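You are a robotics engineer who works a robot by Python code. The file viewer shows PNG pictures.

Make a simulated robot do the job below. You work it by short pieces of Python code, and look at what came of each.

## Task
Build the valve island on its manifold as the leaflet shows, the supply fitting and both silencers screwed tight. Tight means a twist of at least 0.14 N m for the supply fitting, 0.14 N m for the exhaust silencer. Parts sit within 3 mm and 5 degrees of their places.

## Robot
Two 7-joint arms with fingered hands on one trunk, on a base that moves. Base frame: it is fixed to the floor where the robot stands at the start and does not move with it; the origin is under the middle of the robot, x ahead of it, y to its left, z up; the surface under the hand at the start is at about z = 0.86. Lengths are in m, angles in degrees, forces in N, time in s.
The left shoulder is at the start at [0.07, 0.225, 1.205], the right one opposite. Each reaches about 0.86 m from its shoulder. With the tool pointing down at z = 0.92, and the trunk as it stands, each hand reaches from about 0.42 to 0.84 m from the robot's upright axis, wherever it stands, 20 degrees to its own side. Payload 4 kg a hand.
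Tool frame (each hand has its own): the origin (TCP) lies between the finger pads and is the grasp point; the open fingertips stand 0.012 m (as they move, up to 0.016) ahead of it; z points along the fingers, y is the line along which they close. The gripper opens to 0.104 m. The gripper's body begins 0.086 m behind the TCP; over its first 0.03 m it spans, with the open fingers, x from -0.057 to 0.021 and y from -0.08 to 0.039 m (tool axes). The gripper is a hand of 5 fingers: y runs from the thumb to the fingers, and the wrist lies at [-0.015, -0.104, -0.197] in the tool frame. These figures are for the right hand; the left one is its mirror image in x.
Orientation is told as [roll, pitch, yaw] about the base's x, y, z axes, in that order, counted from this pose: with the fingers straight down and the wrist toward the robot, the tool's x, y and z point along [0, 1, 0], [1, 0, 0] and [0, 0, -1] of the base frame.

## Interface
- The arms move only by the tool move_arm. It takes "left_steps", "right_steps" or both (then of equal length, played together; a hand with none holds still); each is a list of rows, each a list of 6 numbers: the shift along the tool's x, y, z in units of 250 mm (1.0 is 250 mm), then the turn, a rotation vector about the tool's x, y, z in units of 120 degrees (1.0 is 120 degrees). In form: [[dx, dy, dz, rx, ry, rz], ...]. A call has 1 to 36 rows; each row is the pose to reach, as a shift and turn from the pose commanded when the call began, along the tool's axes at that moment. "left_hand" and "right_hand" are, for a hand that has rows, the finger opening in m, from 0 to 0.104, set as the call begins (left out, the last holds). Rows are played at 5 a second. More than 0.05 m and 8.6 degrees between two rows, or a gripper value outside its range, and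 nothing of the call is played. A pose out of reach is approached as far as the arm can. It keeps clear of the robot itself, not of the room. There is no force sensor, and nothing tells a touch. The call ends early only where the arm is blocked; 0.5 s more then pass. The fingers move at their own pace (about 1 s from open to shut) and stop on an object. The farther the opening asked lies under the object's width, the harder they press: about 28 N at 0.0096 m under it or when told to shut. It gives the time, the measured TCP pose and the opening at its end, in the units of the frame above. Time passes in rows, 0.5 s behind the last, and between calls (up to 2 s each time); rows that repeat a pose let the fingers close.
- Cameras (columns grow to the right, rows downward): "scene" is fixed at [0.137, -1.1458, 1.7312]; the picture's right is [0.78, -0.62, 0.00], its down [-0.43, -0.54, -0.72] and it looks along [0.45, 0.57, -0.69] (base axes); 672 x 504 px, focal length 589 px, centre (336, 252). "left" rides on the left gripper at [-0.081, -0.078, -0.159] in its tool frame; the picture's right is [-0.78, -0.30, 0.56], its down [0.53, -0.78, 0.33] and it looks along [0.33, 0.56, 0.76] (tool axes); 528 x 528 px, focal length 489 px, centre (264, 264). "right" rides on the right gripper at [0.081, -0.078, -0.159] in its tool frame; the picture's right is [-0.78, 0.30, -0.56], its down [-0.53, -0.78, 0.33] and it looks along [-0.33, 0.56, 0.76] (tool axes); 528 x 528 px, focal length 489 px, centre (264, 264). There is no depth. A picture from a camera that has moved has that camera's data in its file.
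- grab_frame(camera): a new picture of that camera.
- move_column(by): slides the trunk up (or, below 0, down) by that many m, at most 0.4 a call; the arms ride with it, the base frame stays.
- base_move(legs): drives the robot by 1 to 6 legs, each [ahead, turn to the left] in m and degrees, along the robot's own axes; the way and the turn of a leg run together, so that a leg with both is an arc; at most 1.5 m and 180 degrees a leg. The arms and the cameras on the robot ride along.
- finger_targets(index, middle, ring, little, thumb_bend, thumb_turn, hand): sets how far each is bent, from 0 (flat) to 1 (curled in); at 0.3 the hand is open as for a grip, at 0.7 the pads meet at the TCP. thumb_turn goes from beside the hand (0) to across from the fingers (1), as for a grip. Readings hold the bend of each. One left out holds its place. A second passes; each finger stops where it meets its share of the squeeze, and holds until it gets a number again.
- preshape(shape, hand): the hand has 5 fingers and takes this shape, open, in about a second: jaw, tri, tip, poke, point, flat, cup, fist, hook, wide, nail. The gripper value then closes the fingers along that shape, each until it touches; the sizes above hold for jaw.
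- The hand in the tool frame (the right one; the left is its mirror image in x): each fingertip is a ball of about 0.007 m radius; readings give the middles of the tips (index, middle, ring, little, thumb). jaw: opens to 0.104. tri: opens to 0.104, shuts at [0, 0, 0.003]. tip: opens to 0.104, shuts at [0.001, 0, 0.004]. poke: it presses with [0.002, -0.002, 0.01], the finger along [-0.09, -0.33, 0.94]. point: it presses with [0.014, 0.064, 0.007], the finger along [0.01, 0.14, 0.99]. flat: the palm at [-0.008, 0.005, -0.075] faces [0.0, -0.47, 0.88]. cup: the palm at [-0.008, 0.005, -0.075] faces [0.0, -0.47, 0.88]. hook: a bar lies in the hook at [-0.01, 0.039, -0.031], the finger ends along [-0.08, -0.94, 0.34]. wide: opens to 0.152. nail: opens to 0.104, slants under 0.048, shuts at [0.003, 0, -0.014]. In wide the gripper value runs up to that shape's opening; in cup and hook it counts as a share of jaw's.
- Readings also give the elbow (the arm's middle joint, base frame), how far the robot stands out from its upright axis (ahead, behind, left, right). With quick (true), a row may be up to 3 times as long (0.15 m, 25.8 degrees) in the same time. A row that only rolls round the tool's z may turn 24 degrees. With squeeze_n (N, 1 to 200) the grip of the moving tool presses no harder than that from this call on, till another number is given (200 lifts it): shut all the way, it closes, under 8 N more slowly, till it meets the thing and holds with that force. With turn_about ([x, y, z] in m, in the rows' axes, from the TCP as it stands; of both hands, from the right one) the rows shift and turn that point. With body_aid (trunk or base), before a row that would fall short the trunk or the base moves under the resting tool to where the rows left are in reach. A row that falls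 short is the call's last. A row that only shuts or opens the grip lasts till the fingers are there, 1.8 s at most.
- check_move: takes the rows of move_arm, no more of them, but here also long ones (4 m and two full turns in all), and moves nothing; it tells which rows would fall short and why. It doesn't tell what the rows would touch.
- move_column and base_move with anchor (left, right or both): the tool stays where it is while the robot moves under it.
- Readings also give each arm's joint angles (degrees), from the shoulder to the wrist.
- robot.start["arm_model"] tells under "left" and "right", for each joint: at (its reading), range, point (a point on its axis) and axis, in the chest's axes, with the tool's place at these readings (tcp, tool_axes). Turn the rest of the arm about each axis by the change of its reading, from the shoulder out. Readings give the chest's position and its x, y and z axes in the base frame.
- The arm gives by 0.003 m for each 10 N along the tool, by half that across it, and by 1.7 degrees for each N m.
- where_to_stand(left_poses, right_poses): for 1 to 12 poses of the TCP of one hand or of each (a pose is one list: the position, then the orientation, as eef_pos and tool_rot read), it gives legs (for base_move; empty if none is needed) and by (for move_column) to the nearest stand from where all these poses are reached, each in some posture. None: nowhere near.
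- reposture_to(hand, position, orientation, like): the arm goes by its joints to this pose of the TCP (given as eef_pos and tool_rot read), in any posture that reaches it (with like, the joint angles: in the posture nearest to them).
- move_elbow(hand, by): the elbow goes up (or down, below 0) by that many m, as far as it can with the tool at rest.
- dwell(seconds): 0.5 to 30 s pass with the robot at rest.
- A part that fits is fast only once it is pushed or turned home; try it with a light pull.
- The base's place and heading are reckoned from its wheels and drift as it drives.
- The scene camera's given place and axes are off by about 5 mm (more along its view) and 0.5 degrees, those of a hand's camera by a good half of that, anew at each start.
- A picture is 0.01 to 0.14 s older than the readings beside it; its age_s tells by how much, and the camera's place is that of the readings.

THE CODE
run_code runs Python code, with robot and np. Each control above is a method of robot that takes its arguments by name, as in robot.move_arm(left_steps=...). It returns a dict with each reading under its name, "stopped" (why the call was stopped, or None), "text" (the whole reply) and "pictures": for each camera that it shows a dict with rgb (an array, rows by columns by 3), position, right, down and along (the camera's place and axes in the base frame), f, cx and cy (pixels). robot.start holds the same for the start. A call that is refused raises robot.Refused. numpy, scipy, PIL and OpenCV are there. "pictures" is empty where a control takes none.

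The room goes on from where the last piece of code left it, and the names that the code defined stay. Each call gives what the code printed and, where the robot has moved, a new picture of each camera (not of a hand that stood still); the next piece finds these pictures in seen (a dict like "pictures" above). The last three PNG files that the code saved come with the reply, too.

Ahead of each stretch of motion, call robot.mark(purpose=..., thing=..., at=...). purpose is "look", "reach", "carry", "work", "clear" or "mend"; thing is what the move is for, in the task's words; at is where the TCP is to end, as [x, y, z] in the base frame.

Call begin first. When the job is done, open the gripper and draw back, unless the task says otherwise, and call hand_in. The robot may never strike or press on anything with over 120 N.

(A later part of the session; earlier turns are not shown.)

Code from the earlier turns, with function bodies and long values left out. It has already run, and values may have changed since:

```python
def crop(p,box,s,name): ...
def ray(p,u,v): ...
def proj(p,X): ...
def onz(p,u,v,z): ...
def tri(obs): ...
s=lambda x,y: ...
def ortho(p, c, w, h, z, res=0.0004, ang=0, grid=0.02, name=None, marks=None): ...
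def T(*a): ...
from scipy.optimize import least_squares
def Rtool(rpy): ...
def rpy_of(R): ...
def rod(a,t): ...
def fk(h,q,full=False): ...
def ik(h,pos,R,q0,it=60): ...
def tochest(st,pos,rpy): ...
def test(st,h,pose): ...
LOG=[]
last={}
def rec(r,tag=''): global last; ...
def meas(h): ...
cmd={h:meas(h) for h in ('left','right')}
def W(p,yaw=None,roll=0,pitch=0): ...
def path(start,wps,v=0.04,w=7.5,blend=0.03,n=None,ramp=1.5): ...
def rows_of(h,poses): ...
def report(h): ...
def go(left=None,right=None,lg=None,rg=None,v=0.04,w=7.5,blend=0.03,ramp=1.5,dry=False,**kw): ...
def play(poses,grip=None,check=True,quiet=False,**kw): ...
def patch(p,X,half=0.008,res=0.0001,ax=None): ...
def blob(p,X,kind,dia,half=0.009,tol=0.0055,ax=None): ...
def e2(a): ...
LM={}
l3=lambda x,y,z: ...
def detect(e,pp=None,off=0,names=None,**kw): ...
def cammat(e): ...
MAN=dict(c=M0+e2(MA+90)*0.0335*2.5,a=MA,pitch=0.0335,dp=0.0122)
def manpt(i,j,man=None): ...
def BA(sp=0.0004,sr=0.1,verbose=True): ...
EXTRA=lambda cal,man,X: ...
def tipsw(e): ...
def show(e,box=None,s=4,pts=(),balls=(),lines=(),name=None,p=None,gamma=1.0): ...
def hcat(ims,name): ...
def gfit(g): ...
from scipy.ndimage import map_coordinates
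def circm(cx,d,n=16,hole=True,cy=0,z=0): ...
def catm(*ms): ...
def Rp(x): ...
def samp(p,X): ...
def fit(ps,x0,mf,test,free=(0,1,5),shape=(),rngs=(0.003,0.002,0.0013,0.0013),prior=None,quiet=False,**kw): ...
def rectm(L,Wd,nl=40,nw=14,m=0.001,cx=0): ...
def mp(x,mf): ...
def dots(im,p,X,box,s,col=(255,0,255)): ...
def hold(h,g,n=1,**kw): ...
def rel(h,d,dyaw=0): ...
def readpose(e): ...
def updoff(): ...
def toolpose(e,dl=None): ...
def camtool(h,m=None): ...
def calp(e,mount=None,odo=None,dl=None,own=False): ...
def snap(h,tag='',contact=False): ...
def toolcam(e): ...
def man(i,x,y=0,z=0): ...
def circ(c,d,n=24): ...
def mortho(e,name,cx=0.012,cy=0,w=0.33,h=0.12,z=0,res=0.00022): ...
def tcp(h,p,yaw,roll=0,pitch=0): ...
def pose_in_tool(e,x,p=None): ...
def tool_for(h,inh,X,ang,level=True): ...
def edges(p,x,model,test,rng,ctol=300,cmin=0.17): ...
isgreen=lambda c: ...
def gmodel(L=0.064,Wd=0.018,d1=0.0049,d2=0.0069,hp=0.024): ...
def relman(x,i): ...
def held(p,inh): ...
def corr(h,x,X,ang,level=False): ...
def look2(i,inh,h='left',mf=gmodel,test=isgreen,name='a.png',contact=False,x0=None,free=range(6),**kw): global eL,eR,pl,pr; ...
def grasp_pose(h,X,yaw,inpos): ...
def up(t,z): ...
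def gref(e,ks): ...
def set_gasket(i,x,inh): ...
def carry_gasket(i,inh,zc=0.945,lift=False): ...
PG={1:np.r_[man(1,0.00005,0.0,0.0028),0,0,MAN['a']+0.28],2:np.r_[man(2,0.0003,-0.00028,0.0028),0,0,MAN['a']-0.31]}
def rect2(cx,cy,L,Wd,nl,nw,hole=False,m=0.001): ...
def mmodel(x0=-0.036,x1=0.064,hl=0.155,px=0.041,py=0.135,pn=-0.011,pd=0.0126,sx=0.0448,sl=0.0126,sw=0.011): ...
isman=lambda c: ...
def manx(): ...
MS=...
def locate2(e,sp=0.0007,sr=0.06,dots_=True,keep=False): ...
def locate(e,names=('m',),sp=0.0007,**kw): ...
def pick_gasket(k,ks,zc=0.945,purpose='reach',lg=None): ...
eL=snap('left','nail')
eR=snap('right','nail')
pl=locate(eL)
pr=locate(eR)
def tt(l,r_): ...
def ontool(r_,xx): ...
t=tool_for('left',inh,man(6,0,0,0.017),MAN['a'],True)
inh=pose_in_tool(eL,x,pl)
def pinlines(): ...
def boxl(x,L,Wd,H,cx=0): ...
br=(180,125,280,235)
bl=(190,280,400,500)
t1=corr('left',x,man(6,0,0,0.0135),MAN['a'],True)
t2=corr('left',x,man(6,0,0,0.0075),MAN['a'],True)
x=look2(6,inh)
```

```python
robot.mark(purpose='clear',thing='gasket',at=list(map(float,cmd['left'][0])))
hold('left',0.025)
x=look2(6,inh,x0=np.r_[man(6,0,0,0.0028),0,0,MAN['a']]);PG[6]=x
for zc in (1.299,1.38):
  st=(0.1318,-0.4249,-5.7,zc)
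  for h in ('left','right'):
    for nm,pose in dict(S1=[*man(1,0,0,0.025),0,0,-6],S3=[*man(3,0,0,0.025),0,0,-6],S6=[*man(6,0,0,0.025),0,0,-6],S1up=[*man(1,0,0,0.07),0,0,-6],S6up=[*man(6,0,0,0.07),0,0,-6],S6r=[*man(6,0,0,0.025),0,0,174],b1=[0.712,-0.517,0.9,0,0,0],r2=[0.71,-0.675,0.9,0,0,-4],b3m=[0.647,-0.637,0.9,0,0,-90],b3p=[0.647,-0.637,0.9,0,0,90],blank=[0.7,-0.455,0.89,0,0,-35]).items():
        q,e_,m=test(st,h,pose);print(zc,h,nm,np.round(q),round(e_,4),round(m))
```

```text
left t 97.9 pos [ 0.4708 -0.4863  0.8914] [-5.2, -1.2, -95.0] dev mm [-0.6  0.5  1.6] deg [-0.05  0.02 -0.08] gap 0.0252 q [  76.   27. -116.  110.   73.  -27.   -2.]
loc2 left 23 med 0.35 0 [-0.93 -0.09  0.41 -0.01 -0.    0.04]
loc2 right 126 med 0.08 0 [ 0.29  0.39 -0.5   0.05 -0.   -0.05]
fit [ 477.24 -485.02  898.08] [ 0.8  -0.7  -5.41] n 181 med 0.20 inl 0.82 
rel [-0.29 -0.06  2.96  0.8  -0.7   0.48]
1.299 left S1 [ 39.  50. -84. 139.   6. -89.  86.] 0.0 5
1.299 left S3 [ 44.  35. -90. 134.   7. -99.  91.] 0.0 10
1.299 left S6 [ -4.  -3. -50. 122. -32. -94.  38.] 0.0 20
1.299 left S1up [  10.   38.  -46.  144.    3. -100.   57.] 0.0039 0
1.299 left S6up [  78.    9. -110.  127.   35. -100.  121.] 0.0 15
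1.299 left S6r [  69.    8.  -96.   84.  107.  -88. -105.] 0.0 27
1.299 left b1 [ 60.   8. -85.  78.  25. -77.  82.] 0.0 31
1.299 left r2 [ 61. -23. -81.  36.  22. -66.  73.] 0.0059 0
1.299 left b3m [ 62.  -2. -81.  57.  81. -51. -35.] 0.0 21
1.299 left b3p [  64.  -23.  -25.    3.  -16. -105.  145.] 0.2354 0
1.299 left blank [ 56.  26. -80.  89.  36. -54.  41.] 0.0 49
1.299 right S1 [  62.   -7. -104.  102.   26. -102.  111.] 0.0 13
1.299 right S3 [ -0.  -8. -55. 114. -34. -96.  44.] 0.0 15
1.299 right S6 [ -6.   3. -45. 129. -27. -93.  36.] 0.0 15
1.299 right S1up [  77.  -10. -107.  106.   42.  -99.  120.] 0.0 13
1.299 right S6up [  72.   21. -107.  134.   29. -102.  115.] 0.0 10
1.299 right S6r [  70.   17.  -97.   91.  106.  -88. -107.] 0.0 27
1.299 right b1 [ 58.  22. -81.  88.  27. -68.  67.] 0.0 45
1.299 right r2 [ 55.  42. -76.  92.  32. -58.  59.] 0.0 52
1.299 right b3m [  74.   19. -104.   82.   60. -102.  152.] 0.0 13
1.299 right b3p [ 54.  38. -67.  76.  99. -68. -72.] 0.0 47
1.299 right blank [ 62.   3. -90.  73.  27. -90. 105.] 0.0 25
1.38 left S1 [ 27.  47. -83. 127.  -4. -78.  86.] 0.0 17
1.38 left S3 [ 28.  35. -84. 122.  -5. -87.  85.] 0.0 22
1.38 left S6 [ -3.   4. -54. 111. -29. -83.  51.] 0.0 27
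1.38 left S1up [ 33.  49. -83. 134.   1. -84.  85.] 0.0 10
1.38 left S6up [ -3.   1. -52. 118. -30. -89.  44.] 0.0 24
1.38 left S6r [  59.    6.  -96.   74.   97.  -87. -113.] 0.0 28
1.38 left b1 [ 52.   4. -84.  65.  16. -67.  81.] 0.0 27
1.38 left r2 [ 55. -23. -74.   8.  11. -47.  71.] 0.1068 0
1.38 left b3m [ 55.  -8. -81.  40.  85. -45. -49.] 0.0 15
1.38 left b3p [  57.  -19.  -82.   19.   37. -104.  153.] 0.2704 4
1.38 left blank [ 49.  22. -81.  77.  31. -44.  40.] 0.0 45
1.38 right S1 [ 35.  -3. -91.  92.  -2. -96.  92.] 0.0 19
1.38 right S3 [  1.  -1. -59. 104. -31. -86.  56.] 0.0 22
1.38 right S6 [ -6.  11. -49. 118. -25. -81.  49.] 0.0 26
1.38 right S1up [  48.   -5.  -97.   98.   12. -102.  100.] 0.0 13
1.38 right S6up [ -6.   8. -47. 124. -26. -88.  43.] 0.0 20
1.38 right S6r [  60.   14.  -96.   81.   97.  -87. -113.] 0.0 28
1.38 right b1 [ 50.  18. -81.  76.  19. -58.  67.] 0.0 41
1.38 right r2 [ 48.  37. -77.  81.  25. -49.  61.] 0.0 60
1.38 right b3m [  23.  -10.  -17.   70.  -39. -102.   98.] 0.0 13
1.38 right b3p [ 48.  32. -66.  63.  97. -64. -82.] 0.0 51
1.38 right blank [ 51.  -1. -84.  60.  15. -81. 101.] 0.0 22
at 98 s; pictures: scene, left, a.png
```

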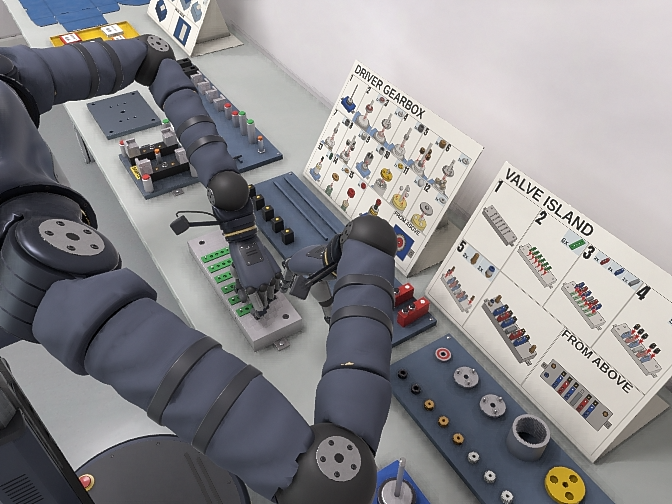

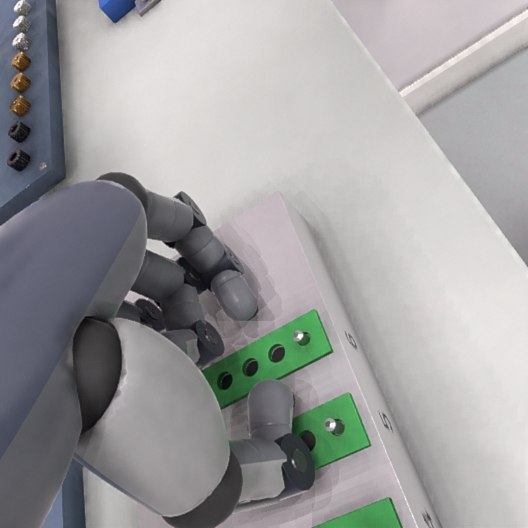

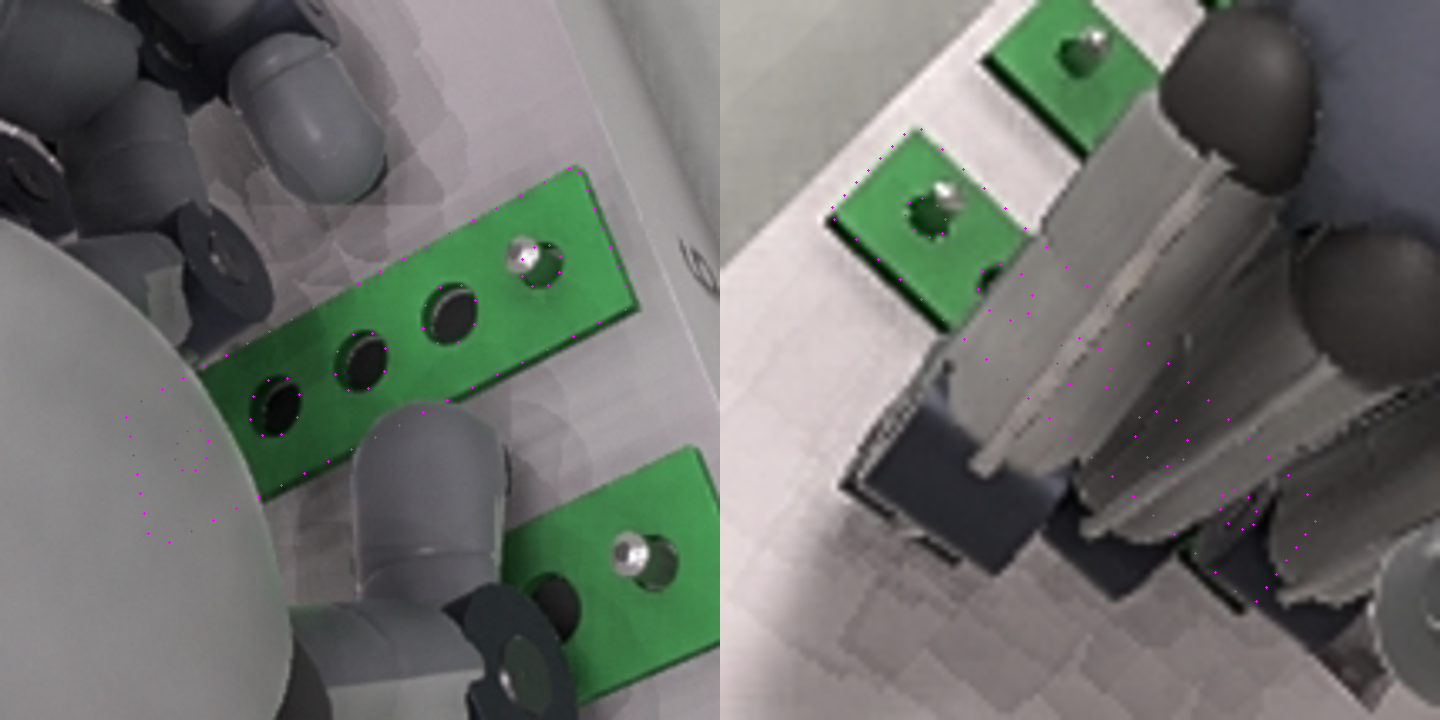

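```python
def boxm(L,Wd,H,step=0.002,m=0.0015,z0=0):
    """edges of a box whose top is at z0: points, tangents, two face normals"""
    P_=[];T_=[];N1=[];N2=[];h=np.array([L,Wd,H])/2;c=np.array([0,0,z0-H/2]);I=np.eye(3)
    for a in range(3):
        b_,c_=[k for k in range(3) if k!=a]
        n=NS[a]
        for s1 in (-1,1):
            for s2 in (-1,1):
                for t in np.linspace(-1,1,n):
                    P_.append(c+I[a]*t*(h[a]-m)+I[b_]*s1*h[b_]+I[c_]*s2*h[c_]);T_.append(I[a]);N1.append(I[b_]*s1);N2.append(I[c_]*s2)
    return [np.array(v) for v in (P_,T_,N1,N2)]
NS=[28,10,14]
def ringm(cx,d,z,n=20,cy=0):
    t=np.arange(n)*2*np.pi/n;N=np.c_[np.cos(t),np.sin(t),0*t];U=np.tile([0,0,1.],(n,1));return [N*d/2+[cx,cy,z],np.cross(U,N),U,U]
def cat4(*ms): return [np.vstack([m[k] for m in ms]) for k in range(4)]
def wedges(p,x,m,test,rpx,gmin=7):
    R=Rp(x);X=m[0]@R.T+x[:3];v=p['position']-X;v/=np.linalg.norm(v,axis=1)[:,None]
    d1=((m[2]@R.T)*v).sum(1);d2=((m[3]@R.T)*v).sum(1);vis=(np.maximum(d1,d2)>0.06)
    u=proj(p,X);tg=proj(p,X+1e-4*m[1]@R.T)-u;tg/=np.linalg.norm(tg,axis=1)[:,None];nn=np.c_[tg[:,1],-tg[:,0]]
    t=np.arange(-rpx-2,rpx+2.01,0.25);im=p['rgb'].astype(float);c=0
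    for o in (-0.7,0,0.7):
        U=u[:,None]+t[None,:,None]*nn[:,None]+o*tg[:,None]-0.5
        c=c+np.stack([map_coordinates(im[...,k],[U[...,1],U[...,0]],order=1,cval=-9999) for k in range(3)],-1)/3
    vis&=c.min((1,2))>-1
    g=np.linalg.norm(c[:,6:]-c[:,:-6],axis=-1)/1.5;tc=t[3:-3];idx=[];E=[]
    ts=test(c)
    for k in np.where(vis)[0]:
        best=None
        for j in range(5,len(tc)-5):
            if g[k,j]>=gmin and g[k,j]>=g[k,j-1] and g[k,j]>g[k,j+1] and (ts[k,j+3-7] or ts[k,min(j+3+7,len(t)-1)]):
                sc=np.sqrt(g[k,j])*np.exp(-0.5*(tc[j]/rpx)**2*1.5)
                if best is None or sc>best[0]: best=(sc,j)
        if best:
            j=best[1];w_=np.clip(g[k,j-4:j+5]-0.6*g[k,j],0,None);idx.append(k);E.append(u[k]+nn[k]*(w_@tc[j-4:j+5])/w_.sum())
    return np.array(idx,int),np.array(E).reshape(-1,2)
def wfit(ps,x0,mf,test,free=(0,1,5),shape=(),rpxs=(6,4,2.5,2),prior=None,quiet=False,**kw):
    if isinstance(ps,dict): ps=[ps]
    x=np.array(x0,float);free=list(free);sh=np.array(shape,float);sc=np.array([1e-3]*3+[1.]*3)
    for rpx in rpxs:
        ob=[wedges(p,x,mf(*sh),test,rpx,**kw) for p in ps];m0=mf(*sh)
        def res(v):
            y=x.copy();y[free]=v[:len(free)]*sc[free];m=mf(*(v[len(free):]*1e-3)) if len(sh) else m0;R=Rp(y);o=[]
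            for p,(idx,E) in zip(ps,ob):
                if len(idx)==0: continue
                X=m[0][idx]@R.T+y[:3];u=proj(p,X);tg=proj(p,X+1e-4*m[1][idx]@R.T)-u;tg/=np.linalg.norm(tg,axis=1)[:,None]
                o.append((E-u)[:,0]*tg[:,1]-(E-u)[:,1]*tg[:,0])
            fs=0.4 if rpx<3 else 1.2;d=np.concatenate(o);res.d=d;d=np.sign(d)*fs*np.sqrt(np.log1p((d/fs)**2))
            if prior is not None: d=np.r_[d,0.6*((y-np.array(x0))/np.array(prior))[free]]
            return d
        s_=least_squares(res,np.r_[x[free]/sc[free],sh*1e3]);res(s_.x);x[free]=s_.x[:len(free)]*sc[free];sh=s_.x[len(free):]*1e-3
    wfit.ob=ob
    if not quiet: print('wfit',np.round(x[:3]*1e3,2),np.round(x[3:],2),'n',[len(o[0]) for o in ob],'med %.2f'%np.median(np.abs(res.d)),'inl %.2f'%(np.abs(res.d)<0.5).mean(),np.round(sh*1e3,2) if len(sh) else '')
    return (x,sh) if len(sh) else x
isblue=lambda c:(c[...,2]>1.9*c[...,0])&(c[...,2]>1.35*c[...,1])&(c[...,2]>40)
isred=lambda c:(c[...,0]>1.8*c[...,1])&(c[...,0]>1.8*c[...,2])&(c[...,0]>35)
isgrey=lambda c:(c[...,2]<1.2*c[...,0])&(c[...,1]<1.12*c[...,0])&(c[...,0]<1.2*c[...,1])&(c.mean(-1)>45)
isblack=lambda c:(c.mean(-1)<105)&(c[...,2]<1.18*c[...,0]+3)&(c[...,1]<1.12*c[...,0]+3)&(c[...,0]<1.3*c[...,1]+3)
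def vmodel(L=0.064,Wd=0.018,H=0.028,dx=0.022,dd=0.008): return cat4(boxm(L,Wd,H),ringm(dx,dd,0.0006))
def bmodel(L=0.064,Wd=0.018,H=0.014): return boxm(L,Wd,H)
def cmodel(L=0.021,Wd=0.018,H=0.030,dd=0.0065): return cat4(boxm(L,Wd,H),ringm(0,dd,0.0006))
def wshow(p,x,m,hw=0.05,size=700,gamma=1.0,lines=()):
    u=proj(p,x[:3]-[0,0,0.008]);h=int(hw*p['f']/((x[:3]-p['position'])@p['along']));b=(int(u[0])-h,int(u[1])-h,int(u[0])+h,int(u[1])+h);s_=size/2/h
    R=Rp(x);X=m[0]@R.T+x[:3];v=p['position']-X;vis=np.maximum(((m[2]@R.T)*v).sum(1),((m[3]@R.T)*v).sum(1))>0
    return dots(show(p,b,s_,p=p,gamma=gamma,lines=lines),p,X[vis],b,s_,(255,255,0))
e5=[e for e in LOG if e['tag']=='G5 closed'][0];en=[e for e in LOG if e['tag']=='nail' and e['cam']=='left'][0]
PS=[calp(e,own=True) for e in (LOG[4],LOG[5],LOG[6],LOG[7],e5,en,LOG[1])]
V={}
for n,a in dict(b1=0,b2=0,r1=-4,r2=-4,b3=-90).items(): V[n]=np.r_[LM[n][0]-e2(a)*0.022-[0,0,0.0006],0,0,a]
V['b1'],VS=wfit(PS,V['b1'],vmodel,isblue,free=(0,1,2,5),shape=(0.064,0.018,0.028,0.022,0.008))
V['k'],KS=wfit(PS,[0.703,-0.455,0.891,0,0,-33],bmodel,isgrey,free=(0,1,2,5),shape=(0.064,0.018,0.014),rpxs=(9,6,4,2.5,2))
hcat([wshow(PS[4],V['b1'],vmodel(*VS)),wshow(PS[4],V['k'],bmodel(*KS))],'a.png')
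```

```text
wfit [ 712.48 -517.57  904.86] [0.   0.   0.92] n [166, 58, 160, 136, 155, 86, 154] med 0.17 inl 0.87 [63.87 17.95 27.5  22.48  8.26]
wfit [ 703.88 -454.95  890.81] [  0.     0.   -32.79] n [114, 100, 128, 144, 133, 105, 137] med 0.14 inl 0.85 [64.   18.05 13.87]
at 98 s; pictures: a.png
```

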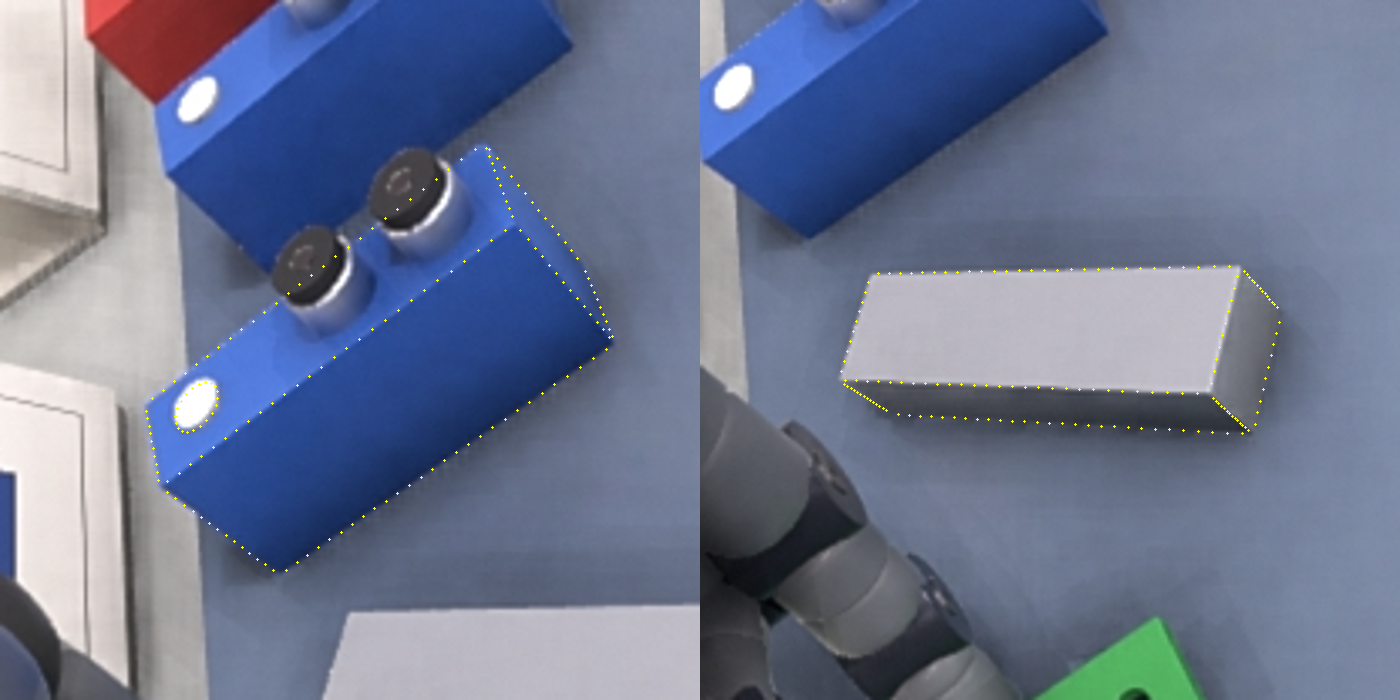

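```python
def vmodel(L=0.064,Wd=0.018,H=0.0278,dx=0.0225,dd=0.0082): return cat4(boxm(L,Wd,H),ringm(dx,dd,0.0007))
VM=vmodel();KM=bmodel()
TEST=dict(b=isblue,r=isred,k=isgrey)
for n in ('b2','r1','r2','b3'):
    V[n][2]=0.9049;V[n]=wfit(PS,V[n],lambda:VM,TEST[n[0]],free=(0,1,5),rpxs=(4,2.5,2))
VIN=np.array([0.0,-0.002,-0.005])   # valve top centre in the tool frame
t=grasp_pose('right',V['b3'][:3],V['b3'][5]+180,VIN);print(t[0],rpy_of(t[1]))
obsL=W([0.55,-0.145,1.0],-107)
print(go(left=[up(cmd['left'],0.94),obsL],right=[up(t,0.965)],dry=True)['text'][:300])
robot.mark(purpose='reach',thing='blue valve',at=list(map(float,t[0])))
rec(robot.preshape(shape='tip',hand='right'))
go(left=[up(cmd['left'],0.94),obsL],right=[up(t,0.965)],rg=0.084,blend=0.025)
eL=snap('left','obs');eR=snap('right','above b3');print(last['right_fingertips'])
crop(eL,(0,0,528,528),2.2,'a.png');crop(eR,(0,0,528,528),2.2,'b.png')
```

```text
wfit [ 701.36 -580.32  904.9 ] [ 0.    0.   -0.53] n [133, 100, 104, 102, 97, 0, 39] med 0.24 inl 0.87 
wfit [ 712.16 -629.83  904.9 ] [ 0.    0.   -4.67] n [125, 154, 69, 71, 23, 0, 0] med 0.23 inl 0.83 
wfit [ 709.29 -676.24  904.9 ] [ 0.    0.   -0.82] n [43, 142, 156, 48, 0, 0, 36] med 0.23 inl 0.85 
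wfit [ 646.37 -636.95  904.9 ] [  0.     0.   -87.64] n [33, 148, 150, 0, 0, 0, 139] med 0.19 inl 0.87 
[ 0.6462 -0.634   0.8992] [ 0.      0.     92.3641]
every row is in reach
left fingertips at the last pose, as now bent (base frame): [[0.542, -0.163, 1.015], [0.56, -0.143, 1.049], [0.576, -0.145, 1.059], [0.588, -0.147, 1.064], [0.554, -0.123, 1.016]]
right fingertips at the last pose, as now bent (base frame): [[0.638, -0.577, 0.963], [0.655, -0.5
left t 101.8 pos [ 0.5511 -0.1447  1.0008] [0.1, -0.1, -107.1] dev mm [1.1 0.3 0.8] deg [-0.12 -0.07 -0.1 ] gap 0.0255 q [  89.   78. -107.  106.  124.  -66.  -87.]
right t 101.8 pos [ 0.6458 -0.6348  0.9647] [0.1, -0.1, 92.7] dev mm [-0.4 -0.8 -0.3] deg [0.1  0.1  0.34] gap 0.0801 q [ 59.  40. -65.  81. 101. -74. -68.]
[[0.0009, 0.0487, 0.0044], [-0.0089, -0.0041, -0.0469], [-0.0246, -0.007, -0.0544], [-0.0368, -0.0074, -0.0628], [0.0002, -0.0503, 0.002]]
at 102 s; pictures: scene, right, left, a.png, b.png
```

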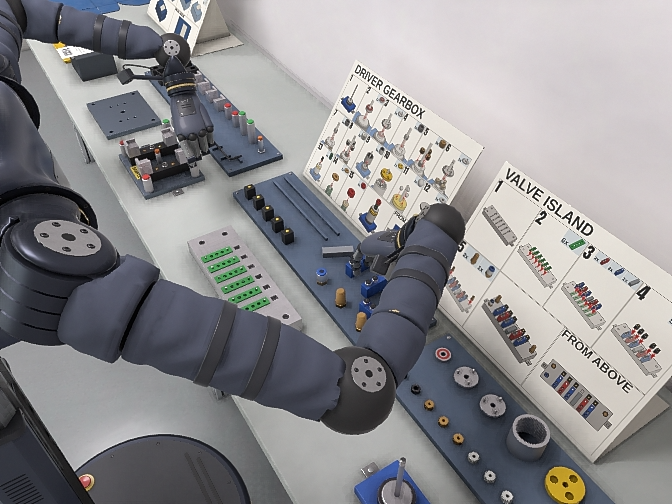

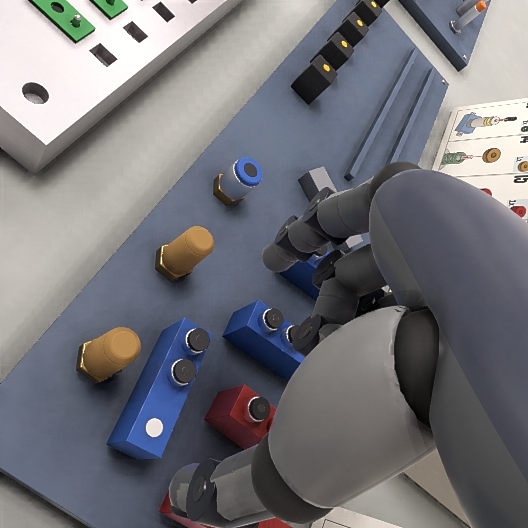

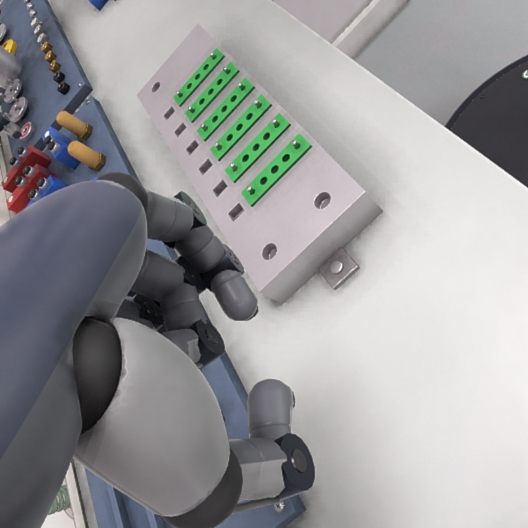

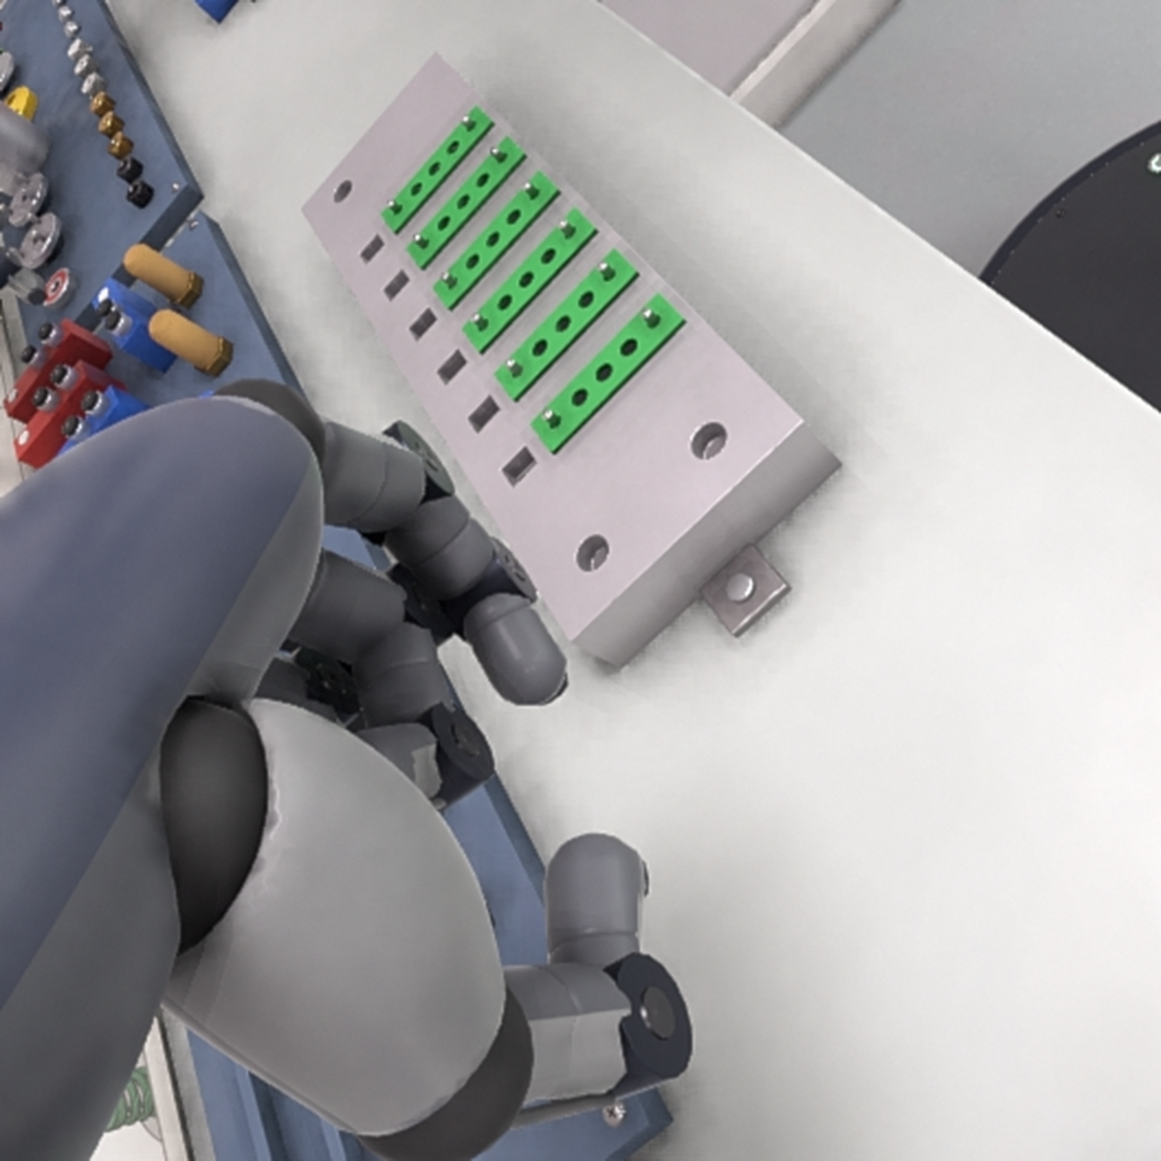

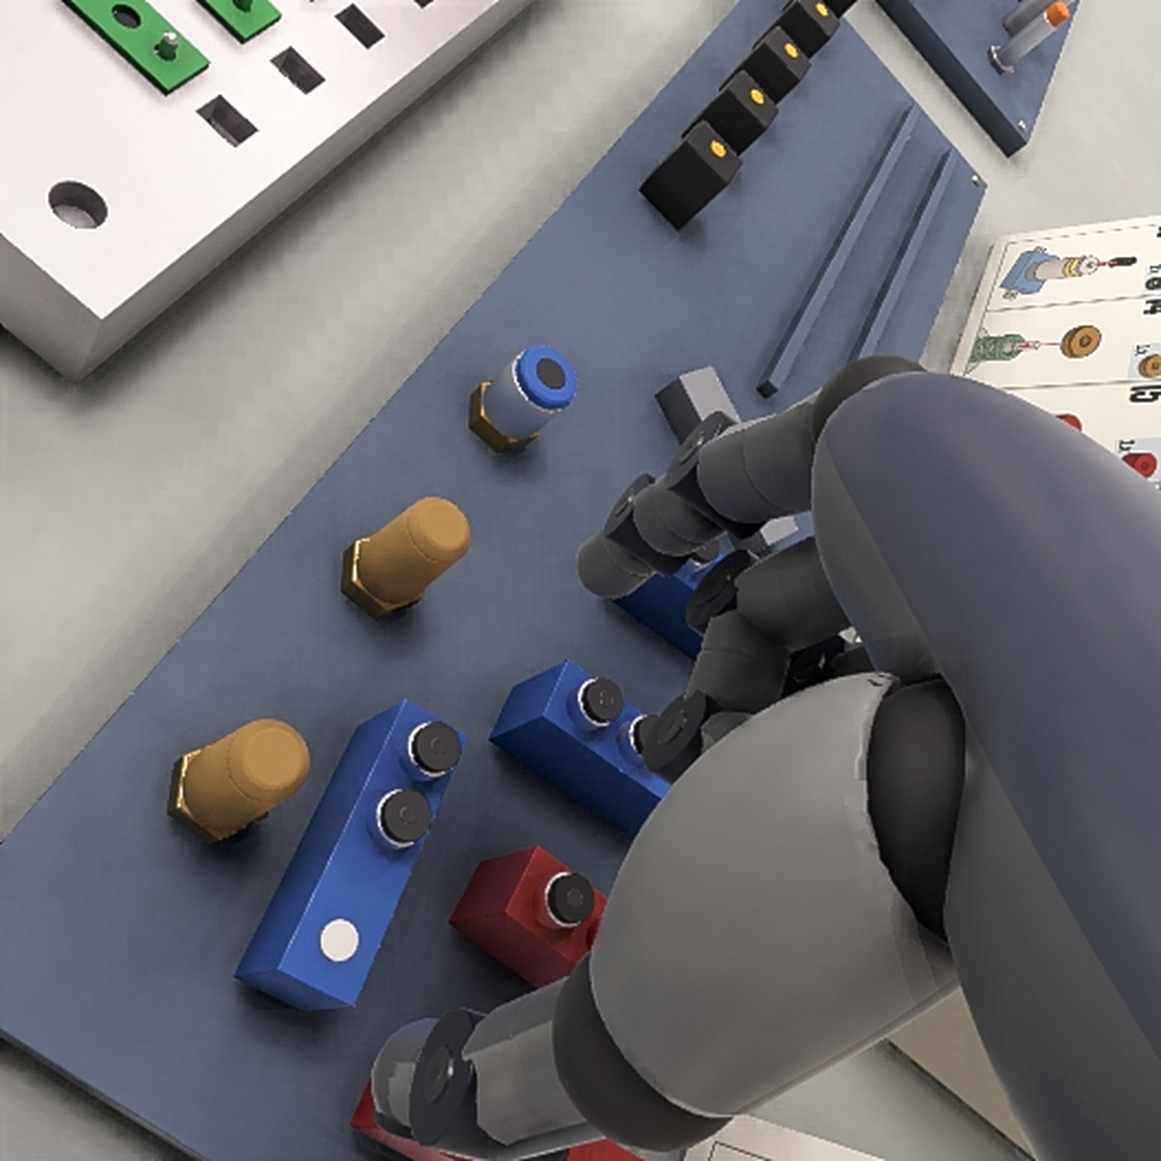

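```python
for e in LOG: e.pop('_tp',None)
updoff()
pl=locate(eL);pr=locate(eR,('c','b3'))
x=wfit(pr,V['b3'],lambda:VM,isblue,free=(0,1,5));print(x-V['b3'])
x2=wfit(pr,V['b3'],lambda:VM,isblue,free=(0,1,2,5))
VIN=np.array([0.0005,-0.002,-0.009])
def grasp_from(h,p,X,yaw,inpos):
    """grasp command, using the camera fix p taken at the present command"""
    R=Rtool([0,0,yaw]);off=p['tp']-p['cp'];return (np.array(X)-R@np.array(inpos)-off,R)
t=grasp_from('right',pr,x[:3],x[5]+180,VIN);print(t[0],pr['tp']-pr['cp'])
go(right=[t],v=0.025)
hold('right',0,n=4,squeeze_n=20)
e=snap('right','b3 closed');p=locate(e,('c',));print(p['tp']-e['cp'],last['right_fingertips'])
x=wfit(p,x,lambda:VM,isblue,free=(0,1,5));inh=pose_in_tool(e,x,p);print(inh[0])
x2=wfit(p,x,lambda:VM,isblue,free=range(6))
wshow(p,x,VM,hw=0.06,size=1000).save('a.png')
```

```text
left 23 off [-0.44  1.23  1.05] sd [0.67 0.63 0.6 ]
right 4 off [ 0.04 -0.97  0.7 ] sd [0.42 0.25 0.42]
loc2 left 249 med 0.12 0 [-0.33 -0.68 -0.38 -0.05  0.    0.01]
loc right 5 med 0.03 max 0.10 [ 1.02  0.28  0.12 -0.03 -0.   -0.04]
wfit [ 646.32 -636.92  904.9 ] [  0.     0.   -87.88] n [165] med 0.24 inl 0.87 
[-0.      0.      0.      0.      0.     -0.2463]
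wfit [ 646.65 -636.67  903.77] [  0.     0.   -87.82] n [165] med 0.19 inl 0.88 
[ 0.6456 -0.6341  0.8951] [ 0.0012 -0.0008  0.0008]
right t 103.3 pos [ 0.6451 -0.6356  0.8948] [0.2, -0.1, 92.1] dev mm [-0.5 -1.5 -0.3] deg [ 0.09  0.2  -0.02] gap 0.0801 q [ 54.  38. -67.  74.  99. -69. -74.]
right t 105.4 pos [ 0.6455 -0.6347  0.896 ] [0.2, 0.0, 92.1] dev mm [-0.1 -0.6  0.9] deg [-0.01  0.2  -0.02] gap 0.0564 q [ 54.  38. -67.  74.  99. -69. -74.]
no landmarks
[-0.     -0.0009  0.0008] [[0.0004, 0.035, 0.0041], [-0.0094, -0.0039, -0.0575], [-0.0258, -0.0056, -0.064], [-0.0364, -0.0072, -0.0696], [0.0003, -0.0386, 0.0031]]
wfit [ 646.29 -635.65  904.9 ] [  0.     0.   -88.53] n [128] med 0.24 inl 0.77 
[-0.0007 -0.0007 -0.0091]
wfit [ 646.33 -635.16  904.58] [  0.25  -1.32 -88.71] n [131] med 0.17 inl 0.81
at 105 s; pictures: scene, right, a.png
```

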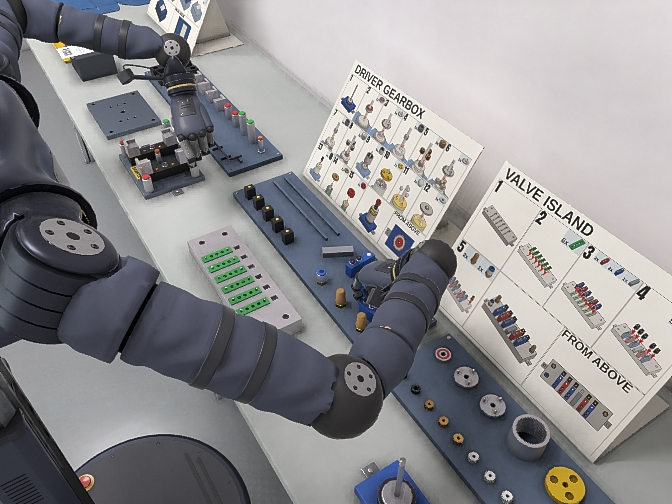

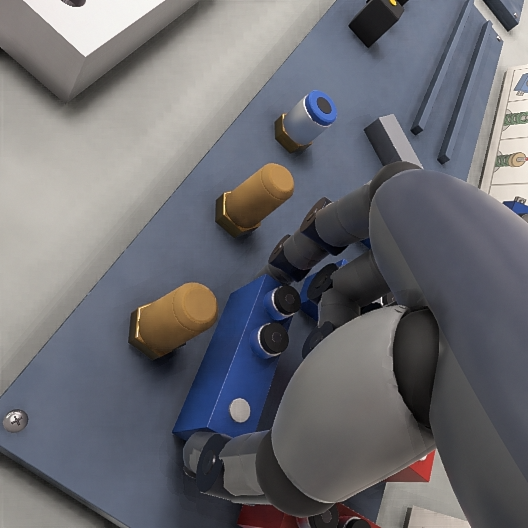

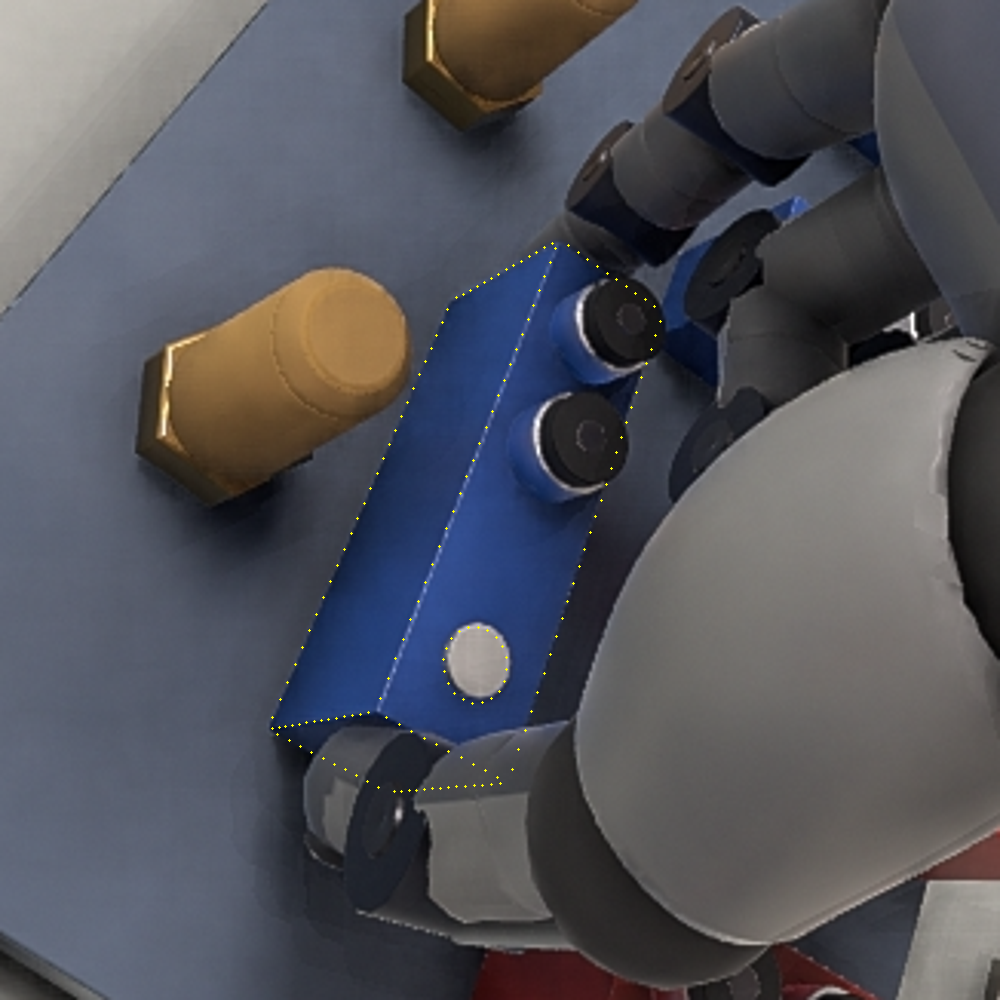

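```python
def lookv(i,inh,m,test,h='right',contact=False,x0=None,name='a.png',prior=(0.003,0.003,0.002,3,3,3),hw=0.05,rpxs=(5,3.5,2.5,2),**kw):
    global eL,eR,pl,pr
    eL=snap('left','S%d'%i,contact and h=='left');eR=snap('right','S%d'%i,contact and h=='right')
    pl=locate(eL,sp=0.002 if contact and h=='left' else 0.001);pr=locate(eR,sp=0.002 if contact and h=='right' else 0.001)
    ph=pl if h=='left' else pr
    if x0 is None: x0=held(ph,inh)
    x=wfit([pl,pr],x0,lambda:m,test,free=range(6),prior=prior,rpxs=rpxs,**kw);print('rel',relman(x,i),'true-cmd',np.round((ph['tp']-ph['cp'])*1e3,2),'inh',np.round(pose_in_tool(None,x,ph)[0]*1e3,2))
    hcat([wshow(p_,x,m,hw=hw,gamma=0.75) for p_ in (pl,pr)],name);return x
def carry_valve(i,inh,m,test,H,thing,zc=0.955,mid=None):
    t=tool_for('right',inh,man(i,0,0,0.0125+H),MAN['a'],False)
    robot.mark(purpose='carry',thing=thing,at=list(map(float,t[0]-[0,0,0.01])))
    go(right=[up(cmd['right'],zc)]+(mid or [])+[up(t,zc),t],blend=0.025,v=0.035)
    return lookv(i,inh,m,test)
x=carry_valve(6,inh,VM,isblue,0.0278,'blue valve');inh=pose_in_tool(eR,x,pr)
```

```text
right t 108.9 pos [ 0.4769 -0.4854  0.9273] [0.1, 0.0, 174.5] dev mm [ 0.1 -0.8  1.7] deg [-0.1   0.01 -0.29] gap 0.0546 q [  60.   17.  -83.   92.   97.  -99. -104.]
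loc2 left 218 med 0.12 0 [-0.15 -0.94 -0.42 -0.04 -0.    0.02]
loc2 right 62 med 0.20 0 [-0.23  0.64  0.84  0.   -0.01 -0.02]
wfit [ 476.74 -483.92  936.24] [ 2.24 -0.2  -5.36] n [105, 67] med 0.18 inl 0.78 
rel [-0.9   0.99 41.13  2.24 -0.2   0.53] true-cmd [-0.15 -0.45  1.72] inh [-1.12 -0.01 -8.87]
at 109 s; pictures: scene, right, a.png
```

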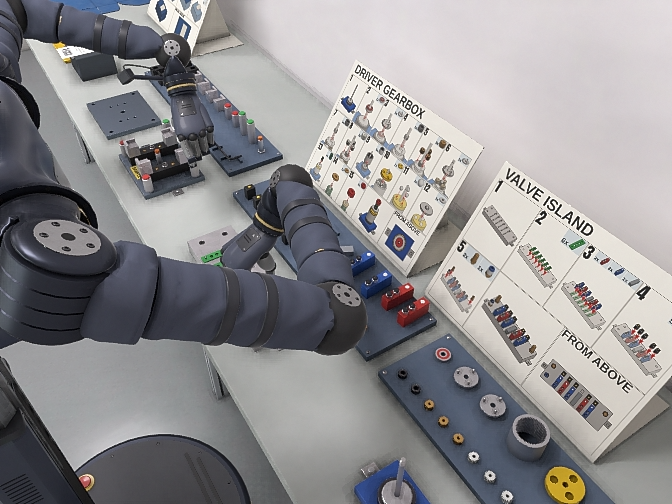

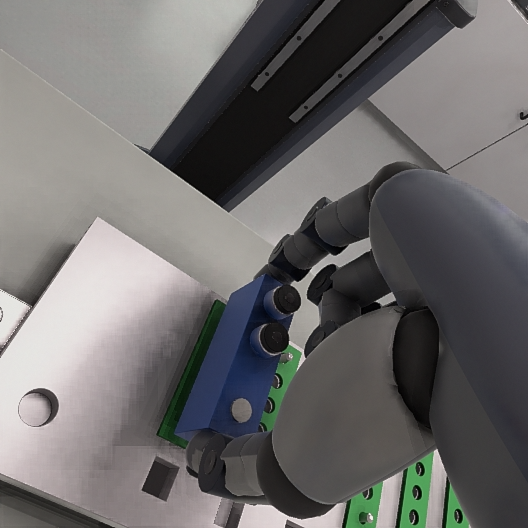

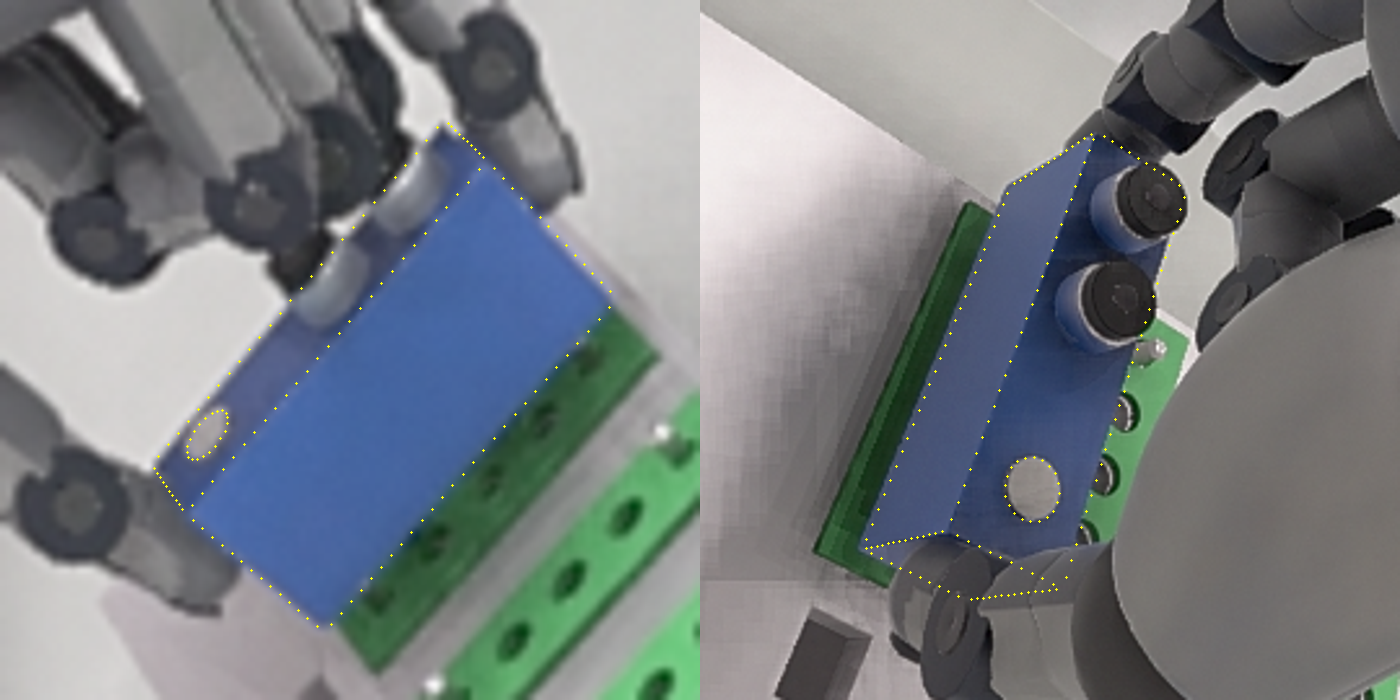

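```python
isblue2=lambda c:(c[...,2]>1.35*c[...,0])&(c[...,2]>1.25*c[...,1])&(c[...,2]>30)
isred2=lambda c:(c[...,0]>1.45*c[...,1])&(c[...,0]>1.45*c[...,2])&(c[...,0]>30)
for ps in ([pl,pr],[pl],[pr]):
    y=wfit(ps,x,lambda:VM,isblue2,free=range(6),prior=(0.003,0.003,0.001,3,3,3),rpxs=(3,2.5,2),gmin=4);print(relman(y,6))
    if len(ps)==2: x=y
def manshow(p,name,s=2.4):
    bb=(0,0,528,528);dots(show(p,bb,s,p=p,lines=pinlines(),gamma=0.8),p,mp(manx(),lambda:mmodel(*MS)),bb,s).save(name)
manshow(pr,'b.png');hcat([wshow(p_,x,VM,gamma=0.75) for p_ in (pl,pr)],'a.png')
```

```text
wfit [ 476.86 -484.01  936.11] [ 0.67 -0.6  -5.54] n [128, 136] med 0.25 inl 0.78 
[-0.77  0.91 40.99  0.67 -0.6   0.35]
wfit [ 476.71 -484.69  935.8 ] [ 2.83 -0.06 -5.5 ] n [129] med 0.13 inl 0.88 
[-0.86  0.22 40.69  2.83 -0.06  0.39]
wfit [ 476.76 -484.03  936.25] [ 0.51 -1.29 -5.72] n [136] med 0.21 inl 0.74 
[-0.87  0.88 41.13  0.51 -1.29  0.16]
at 109 s; pictures: b.png, a.png
```

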